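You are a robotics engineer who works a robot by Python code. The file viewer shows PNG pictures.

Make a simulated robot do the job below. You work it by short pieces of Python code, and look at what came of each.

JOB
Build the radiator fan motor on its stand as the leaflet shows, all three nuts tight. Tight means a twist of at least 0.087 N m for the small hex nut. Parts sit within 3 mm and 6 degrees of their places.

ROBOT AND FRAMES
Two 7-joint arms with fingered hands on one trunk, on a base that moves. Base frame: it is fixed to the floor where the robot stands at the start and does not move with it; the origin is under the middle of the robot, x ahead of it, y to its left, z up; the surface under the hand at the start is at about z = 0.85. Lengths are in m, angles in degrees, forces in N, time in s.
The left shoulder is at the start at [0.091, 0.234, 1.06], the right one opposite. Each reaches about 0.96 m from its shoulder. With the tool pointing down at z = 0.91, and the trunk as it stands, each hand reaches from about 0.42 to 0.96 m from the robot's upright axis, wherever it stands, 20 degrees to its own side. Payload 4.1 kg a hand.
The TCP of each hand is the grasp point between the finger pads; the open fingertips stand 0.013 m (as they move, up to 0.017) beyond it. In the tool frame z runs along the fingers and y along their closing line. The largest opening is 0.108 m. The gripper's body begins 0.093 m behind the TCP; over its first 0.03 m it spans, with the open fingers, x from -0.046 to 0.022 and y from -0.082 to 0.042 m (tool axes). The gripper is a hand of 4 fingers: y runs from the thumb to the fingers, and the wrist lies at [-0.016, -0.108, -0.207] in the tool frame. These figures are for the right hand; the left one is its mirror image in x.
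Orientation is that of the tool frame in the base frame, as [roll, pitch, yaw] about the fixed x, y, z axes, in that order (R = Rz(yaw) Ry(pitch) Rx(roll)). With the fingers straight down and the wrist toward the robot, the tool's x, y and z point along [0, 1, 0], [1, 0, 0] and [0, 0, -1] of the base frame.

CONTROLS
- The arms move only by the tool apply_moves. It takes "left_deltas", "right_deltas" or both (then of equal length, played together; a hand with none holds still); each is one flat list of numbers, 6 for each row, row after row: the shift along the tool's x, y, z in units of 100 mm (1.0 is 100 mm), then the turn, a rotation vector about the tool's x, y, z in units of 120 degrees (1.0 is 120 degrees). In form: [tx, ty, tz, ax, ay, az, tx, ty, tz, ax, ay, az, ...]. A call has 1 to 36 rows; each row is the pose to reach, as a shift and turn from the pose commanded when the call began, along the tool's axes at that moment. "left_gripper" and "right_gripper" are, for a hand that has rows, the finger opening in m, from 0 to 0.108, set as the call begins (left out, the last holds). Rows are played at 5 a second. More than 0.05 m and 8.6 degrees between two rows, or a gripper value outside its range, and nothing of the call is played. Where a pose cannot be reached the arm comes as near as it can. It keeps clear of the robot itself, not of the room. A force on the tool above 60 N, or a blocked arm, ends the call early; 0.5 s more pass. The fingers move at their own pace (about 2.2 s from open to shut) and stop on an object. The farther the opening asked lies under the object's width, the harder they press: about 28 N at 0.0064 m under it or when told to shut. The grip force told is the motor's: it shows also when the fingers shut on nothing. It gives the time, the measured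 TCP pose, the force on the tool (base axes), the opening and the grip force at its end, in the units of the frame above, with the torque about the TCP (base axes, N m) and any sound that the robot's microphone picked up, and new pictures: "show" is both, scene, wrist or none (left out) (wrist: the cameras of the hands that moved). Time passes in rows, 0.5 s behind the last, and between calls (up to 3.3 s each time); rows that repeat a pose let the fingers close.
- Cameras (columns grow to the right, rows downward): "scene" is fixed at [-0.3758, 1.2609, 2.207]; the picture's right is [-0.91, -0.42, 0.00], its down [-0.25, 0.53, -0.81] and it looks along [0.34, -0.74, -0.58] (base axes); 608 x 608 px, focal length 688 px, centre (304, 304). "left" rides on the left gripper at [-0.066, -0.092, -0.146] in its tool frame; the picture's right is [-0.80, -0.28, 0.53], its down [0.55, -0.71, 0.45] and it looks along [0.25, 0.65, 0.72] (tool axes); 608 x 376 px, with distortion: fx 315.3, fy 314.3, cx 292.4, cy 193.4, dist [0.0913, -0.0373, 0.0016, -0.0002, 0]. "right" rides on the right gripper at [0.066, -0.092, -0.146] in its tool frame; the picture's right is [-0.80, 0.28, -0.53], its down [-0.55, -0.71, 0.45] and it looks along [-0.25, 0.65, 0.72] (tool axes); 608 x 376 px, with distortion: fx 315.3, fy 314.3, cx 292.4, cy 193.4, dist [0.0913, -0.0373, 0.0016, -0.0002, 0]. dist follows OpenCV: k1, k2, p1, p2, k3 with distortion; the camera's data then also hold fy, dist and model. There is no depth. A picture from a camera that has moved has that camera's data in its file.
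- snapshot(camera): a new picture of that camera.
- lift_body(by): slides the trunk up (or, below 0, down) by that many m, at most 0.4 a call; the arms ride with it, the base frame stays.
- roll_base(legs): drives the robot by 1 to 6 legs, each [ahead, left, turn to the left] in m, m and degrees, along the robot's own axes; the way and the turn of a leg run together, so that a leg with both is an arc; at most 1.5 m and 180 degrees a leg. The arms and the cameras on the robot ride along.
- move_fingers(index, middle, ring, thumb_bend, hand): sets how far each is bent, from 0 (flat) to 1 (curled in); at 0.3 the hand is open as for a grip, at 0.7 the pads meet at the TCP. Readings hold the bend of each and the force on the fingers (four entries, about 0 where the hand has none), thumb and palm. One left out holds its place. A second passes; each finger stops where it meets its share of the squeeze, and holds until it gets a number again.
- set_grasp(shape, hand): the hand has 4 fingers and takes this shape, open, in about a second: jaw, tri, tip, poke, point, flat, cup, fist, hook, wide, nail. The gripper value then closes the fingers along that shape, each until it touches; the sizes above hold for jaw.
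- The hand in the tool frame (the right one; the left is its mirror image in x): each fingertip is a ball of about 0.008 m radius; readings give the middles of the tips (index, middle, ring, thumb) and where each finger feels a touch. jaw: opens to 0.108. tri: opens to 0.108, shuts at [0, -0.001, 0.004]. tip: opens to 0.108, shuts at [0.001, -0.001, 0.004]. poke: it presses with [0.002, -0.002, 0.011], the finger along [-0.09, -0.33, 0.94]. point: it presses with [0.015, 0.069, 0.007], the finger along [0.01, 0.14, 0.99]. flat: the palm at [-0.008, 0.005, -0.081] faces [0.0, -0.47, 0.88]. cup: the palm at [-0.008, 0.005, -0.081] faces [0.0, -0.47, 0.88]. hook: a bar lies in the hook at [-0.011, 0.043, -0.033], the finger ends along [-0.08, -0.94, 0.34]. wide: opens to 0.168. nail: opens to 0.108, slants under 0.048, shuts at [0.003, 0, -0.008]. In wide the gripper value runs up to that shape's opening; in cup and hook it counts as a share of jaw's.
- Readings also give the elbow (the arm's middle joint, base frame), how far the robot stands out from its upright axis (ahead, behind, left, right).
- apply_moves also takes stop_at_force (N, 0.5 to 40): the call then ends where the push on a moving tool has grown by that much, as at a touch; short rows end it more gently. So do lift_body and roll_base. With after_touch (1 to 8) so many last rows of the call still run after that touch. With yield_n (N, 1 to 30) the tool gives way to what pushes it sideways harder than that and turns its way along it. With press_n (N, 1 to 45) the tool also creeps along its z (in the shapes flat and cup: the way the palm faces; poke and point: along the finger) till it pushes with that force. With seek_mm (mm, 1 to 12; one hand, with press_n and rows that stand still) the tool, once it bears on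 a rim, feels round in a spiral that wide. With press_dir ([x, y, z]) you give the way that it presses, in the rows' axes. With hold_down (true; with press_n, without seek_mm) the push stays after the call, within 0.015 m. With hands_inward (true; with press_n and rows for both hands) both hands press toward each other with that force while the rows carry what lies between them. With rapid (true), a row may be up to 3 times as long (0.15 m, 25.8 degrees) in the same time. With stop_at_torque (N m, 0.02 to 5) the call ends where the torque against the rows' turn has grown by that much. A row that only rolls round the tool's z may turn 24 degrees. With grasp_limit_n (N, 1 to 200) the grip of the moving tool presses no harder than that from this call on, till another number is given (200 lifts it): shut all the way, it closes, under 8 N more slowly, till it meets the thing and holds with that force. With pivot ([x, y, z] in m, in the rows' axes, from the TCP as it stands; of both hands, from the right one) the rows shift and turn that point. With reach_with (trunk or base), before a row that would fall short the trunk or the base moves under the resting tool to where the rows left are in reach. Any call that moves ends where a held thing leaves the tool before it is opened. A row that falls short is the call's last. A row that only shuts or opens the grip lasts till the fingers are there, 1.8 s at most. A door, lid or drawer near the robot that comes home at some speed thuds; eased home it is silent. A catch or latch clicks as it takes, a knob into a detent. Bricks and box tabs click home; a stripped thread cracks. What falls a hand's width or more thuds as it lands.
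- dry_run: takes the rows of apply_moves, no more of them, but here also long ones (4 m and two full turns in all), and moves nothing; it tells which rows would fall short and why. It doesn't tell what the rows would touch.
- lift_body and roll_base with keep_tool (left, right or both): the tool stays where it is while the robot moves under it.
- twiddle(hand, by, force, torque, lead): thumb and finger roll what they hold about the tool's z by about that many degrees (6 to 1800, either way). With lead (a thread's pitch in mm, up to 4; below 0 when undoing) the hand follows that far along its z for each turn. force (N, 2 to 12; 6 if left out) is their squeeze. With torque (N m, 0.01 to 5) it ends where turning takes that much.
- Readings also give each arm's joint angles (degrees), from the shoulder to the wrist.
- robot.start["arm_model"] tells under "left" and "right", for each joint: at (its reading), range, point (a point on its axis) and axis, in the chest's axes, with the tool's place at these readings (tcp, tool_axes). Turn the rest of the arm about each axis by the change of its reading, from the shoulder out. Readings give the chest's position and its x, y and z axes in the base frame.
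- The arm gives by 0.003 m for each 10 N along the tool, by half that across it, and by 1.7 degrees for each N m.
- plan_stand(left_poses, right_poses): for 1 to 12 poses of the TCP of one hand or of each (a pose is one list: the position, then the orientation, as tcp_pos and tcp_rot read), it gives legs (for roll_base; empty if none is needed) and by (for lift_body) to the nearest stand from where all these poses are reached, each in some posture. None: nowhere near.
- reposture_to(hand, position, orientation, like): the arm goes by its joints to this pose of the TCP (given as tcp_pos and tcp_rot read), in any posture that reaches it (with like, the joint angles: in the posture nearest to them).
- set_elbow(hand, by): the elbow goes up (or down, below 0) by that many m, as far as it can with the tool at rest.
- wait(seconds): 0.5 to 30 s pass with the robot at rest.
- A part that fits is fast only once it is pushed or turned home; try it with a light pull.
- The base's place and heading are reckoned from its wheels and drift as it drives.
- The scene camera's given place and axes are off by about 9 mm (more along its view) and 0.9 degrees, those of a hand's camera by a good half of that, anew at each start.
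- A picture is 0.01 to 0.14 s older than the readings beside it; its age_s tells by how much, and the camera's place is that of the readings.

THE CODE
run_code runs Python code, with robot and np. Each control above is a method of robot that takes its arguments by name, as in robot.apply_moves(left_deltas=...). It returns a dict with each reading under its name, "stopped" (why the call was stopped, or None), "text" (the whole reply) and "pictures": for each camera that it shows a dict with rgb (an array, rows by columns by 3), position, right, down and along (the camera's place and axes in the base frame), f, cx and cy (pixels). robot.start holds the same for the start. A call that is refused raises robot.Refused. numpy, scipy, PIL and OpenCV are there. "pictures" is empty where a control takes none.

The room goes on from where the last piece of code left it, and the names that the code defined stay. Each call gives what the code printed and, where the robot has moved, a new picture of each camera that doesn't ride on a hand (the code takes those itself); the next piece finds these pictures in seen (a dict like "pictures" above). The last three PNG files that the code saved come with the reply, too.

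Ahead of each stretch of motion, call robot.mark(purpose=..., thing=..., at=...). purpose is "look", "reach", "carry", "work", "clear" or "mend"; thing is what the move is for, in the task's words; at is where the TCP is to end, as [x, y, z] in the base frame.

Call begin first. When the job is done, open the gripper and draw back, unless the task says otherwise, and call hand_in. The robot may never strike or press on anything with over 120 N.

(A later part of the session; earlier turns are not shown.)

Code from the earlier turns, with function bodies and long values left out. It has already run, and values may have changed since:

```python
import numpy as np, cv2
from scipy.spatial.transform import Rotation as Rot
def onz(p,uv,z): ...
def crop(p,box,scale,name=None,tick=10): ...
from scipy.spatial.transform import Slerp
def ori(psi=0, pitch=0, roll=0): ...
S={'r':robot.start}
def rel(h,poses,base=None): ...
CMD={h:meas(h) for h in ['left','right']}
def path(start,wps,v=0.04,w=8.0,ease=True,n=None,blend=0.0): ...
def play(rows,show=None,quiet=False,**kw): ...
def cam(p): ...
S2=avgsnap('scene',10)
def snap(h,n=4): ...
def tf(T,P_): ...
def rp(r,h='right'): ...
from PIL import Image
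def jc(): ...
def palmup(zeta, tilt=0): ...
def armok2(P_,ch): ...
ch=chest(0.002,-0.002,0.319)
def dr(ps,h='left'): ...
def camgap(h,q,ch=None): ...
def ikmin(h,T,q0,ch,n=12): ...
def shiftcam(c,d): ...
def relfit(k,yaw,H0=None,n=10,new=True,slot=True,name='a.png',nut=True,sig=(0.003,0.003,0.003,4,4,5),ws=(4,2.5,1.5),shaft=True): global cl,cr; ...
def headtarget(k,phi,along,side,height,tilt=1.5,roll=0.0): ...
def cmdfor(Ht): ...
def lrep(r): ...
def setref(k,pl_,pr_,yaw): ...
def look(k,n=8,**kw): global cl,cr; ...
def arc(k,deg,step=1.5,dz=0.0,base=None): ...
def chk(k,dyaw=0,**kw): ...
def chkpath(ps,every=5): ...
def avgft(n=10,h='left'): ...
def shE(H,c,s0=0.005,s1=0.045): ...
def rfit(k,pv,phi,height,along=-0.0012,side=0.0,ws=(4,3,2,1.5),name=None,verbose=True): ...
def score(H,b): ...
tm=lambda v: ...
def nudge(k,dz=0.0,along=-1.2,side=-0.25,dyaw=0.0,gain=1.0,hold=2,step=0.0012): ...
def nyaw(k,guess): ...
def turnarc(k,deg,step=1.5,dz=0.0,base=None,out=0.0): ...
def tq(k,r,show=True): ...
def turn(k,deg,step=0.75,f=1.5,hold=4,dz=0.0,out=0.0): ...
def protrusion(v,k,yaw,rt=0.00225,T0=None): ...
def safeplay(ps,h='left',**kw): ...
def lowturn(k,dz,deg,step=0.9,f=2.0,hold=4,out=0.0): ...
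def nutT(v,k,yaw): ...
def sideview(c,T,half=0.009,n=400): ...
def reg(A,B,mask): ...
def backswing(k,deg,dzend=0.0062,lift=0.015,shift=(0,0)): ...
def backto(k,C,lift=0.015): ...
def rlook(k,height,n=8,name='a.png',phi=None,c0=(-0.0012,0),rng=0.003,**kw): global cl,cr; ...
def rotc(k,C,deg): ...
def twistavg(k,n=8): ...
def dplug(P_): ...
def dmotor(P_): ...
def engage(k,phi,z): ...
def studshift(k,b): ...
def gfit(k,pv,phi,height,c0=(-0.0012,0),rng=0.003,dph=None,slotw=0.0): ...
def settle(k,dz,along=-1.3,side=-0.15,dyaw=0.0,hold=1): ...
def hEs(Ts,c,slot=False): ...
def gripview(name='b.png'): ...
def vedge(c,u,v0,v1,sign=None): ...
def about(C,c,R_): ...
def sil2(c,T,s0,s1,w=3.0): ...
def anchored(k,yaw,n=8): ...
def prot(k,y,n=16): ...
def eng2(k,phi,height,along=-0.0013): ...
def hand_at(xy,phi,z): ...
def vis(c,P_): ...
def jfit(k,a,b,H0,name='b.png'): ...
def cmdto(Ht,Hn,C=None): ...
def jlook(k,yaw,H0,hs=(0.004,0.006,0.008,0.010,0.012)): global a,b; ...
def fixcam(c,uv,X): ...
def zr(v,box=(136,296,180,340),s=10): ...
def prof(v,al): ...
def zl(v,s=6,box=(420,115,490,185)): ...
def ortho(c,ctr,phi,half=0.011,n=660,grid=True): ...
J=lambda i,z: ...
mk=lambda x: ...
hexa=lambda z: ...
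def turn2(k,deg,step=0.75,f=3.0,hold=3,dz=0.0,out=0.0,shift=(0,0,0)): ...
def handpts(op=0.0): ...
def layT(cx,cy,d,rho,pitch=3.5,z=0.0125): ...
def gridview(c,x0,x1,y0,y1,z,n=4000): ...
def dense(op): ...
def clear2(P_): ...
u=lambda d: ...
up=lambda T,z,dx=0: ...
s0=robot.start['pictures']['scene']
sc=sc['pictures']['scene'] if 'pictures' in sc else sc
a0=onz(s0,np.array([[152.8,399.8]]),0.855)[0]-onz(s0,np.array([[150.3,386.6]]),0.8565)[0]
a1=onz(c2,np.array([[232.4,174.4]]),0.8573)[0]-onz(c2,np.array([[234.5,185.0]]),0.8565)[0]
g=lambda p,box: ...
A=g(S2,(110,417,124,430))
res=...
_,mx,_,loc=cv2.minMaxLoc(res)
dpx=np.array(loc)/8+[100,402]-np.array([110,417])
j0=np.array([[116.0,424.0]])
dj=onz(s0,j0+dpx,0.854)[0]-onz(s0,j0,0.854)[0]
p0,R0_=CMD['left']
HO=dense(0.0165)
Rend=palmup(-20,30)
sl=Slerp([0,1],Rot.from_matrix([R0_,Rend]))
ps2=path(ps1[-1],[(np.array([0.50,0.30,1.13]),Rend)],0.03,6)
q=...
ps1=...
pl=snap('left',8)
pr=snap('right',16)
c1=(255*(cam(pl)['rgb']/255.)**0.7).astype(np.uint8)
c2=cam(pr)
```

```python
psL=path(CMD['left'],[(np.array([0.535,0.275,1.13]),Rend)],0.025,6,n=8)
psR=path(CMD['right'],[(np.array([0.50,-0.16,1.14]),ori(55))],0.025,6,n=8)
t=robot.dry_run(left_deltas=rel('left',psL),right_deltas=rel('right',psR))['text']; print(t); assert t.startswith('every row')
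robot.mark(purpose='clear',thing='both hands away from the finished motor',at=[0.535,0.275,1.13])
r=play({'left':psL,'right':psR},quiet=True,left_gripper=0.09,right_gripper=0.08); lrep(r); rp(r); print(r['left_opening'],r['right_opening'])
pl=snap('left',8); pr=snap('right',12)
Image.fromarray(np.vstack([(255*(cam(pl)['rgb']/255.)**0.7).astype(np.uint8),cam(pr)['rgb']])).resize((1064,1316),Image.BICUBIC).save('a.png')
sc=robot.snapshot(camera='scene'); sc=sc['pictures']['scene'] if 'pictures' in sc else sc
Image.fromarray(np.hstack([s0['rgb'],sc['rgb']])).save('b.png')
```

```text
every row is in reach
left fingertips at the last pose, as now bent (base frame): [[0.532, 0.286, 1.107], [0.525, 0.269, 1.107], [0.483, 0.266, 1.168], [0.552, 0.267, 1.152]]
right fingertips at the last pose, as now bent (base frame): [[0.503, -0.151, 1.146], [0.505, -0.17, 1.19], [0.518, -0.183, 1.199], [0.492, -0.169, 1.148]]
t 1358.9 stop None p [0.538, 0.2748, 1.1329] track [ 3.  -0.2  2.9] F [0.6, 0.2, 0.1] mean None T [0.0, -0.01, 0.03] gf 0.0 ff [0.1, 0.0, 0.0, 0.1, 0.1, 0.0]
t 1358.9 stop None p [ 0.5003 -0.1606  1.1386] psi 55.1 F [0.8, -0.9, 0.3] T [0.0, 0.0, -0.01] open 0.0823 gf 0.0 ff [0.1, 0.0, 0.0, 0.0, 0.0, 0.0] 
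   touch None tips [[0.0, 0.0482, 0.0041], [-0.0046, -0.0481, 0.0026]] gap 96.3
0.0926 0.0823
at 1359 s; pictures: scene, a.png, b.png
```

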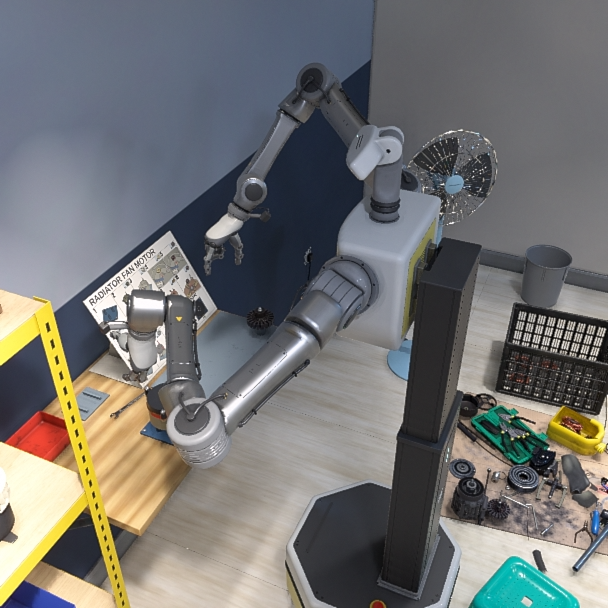

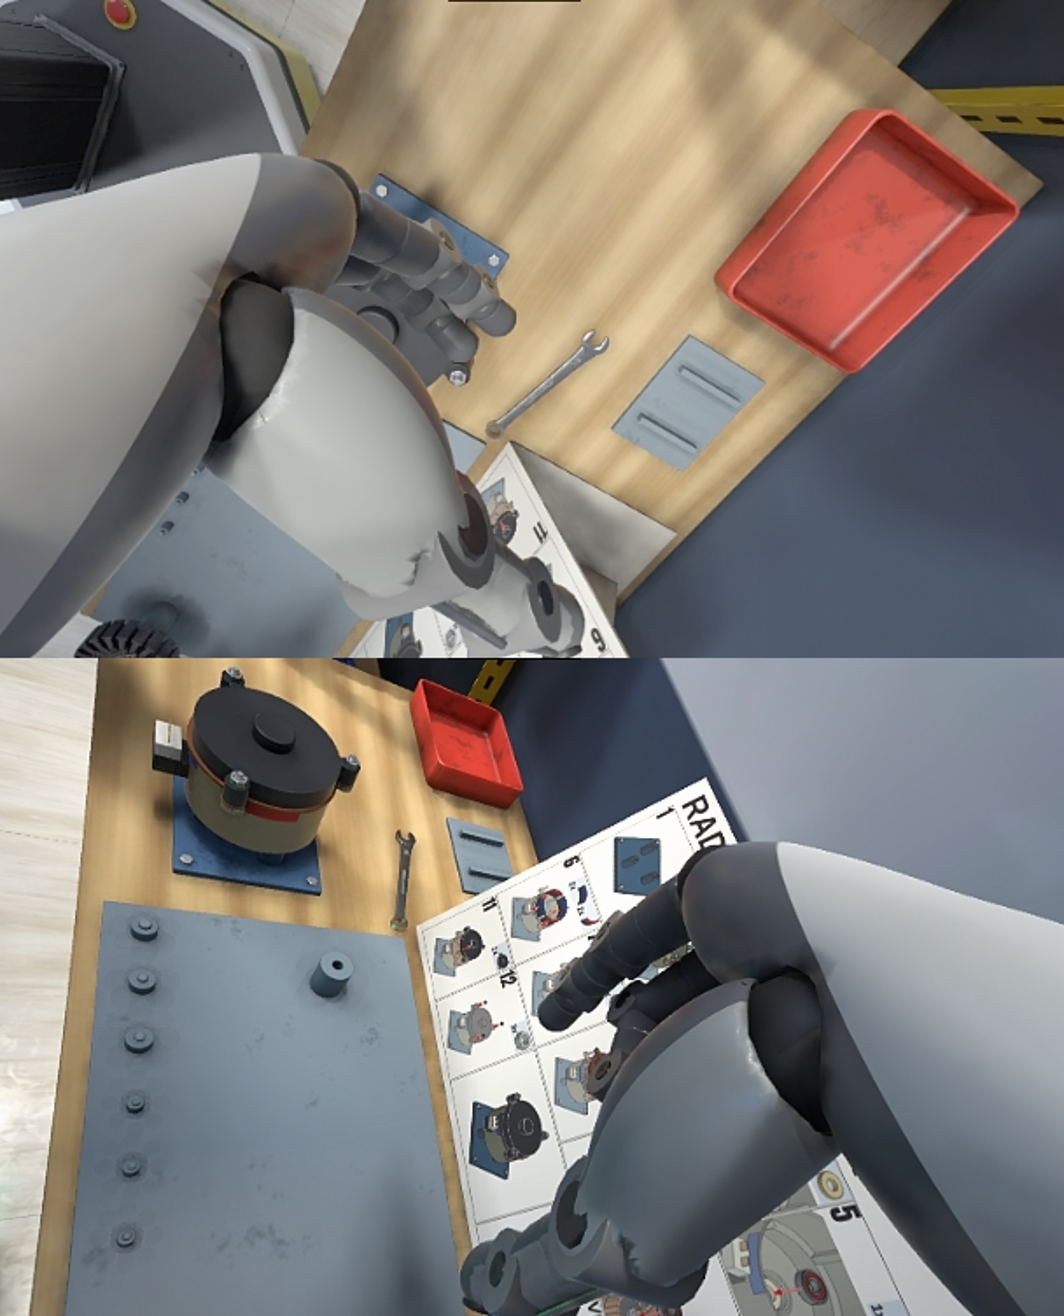

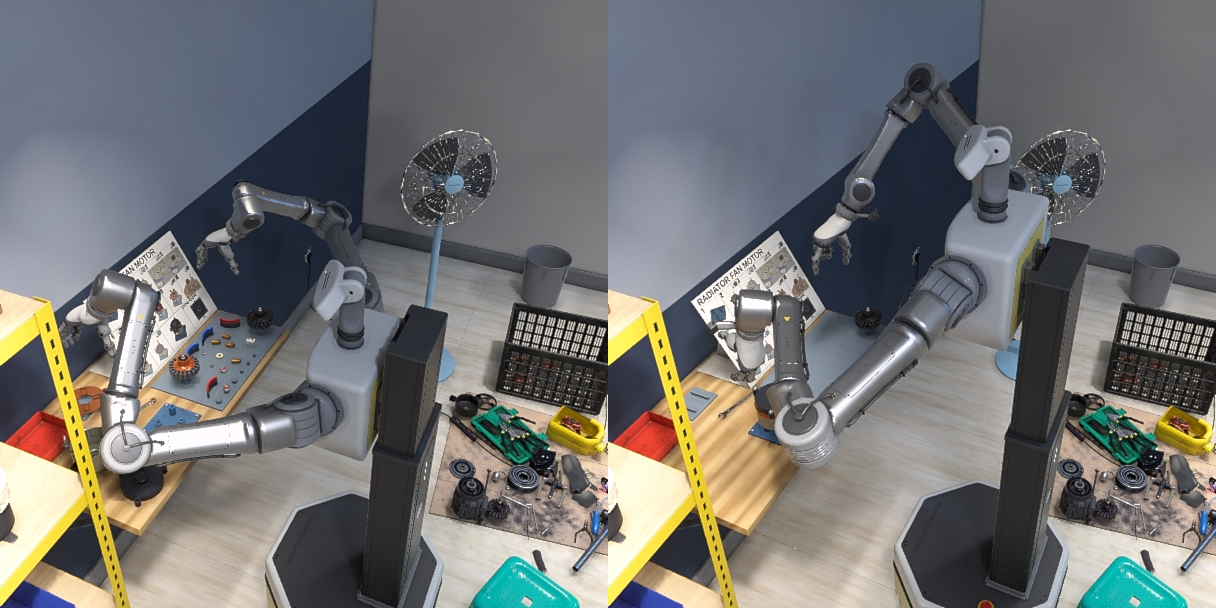

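Request:
hand_in()

```text
Handed in.
```

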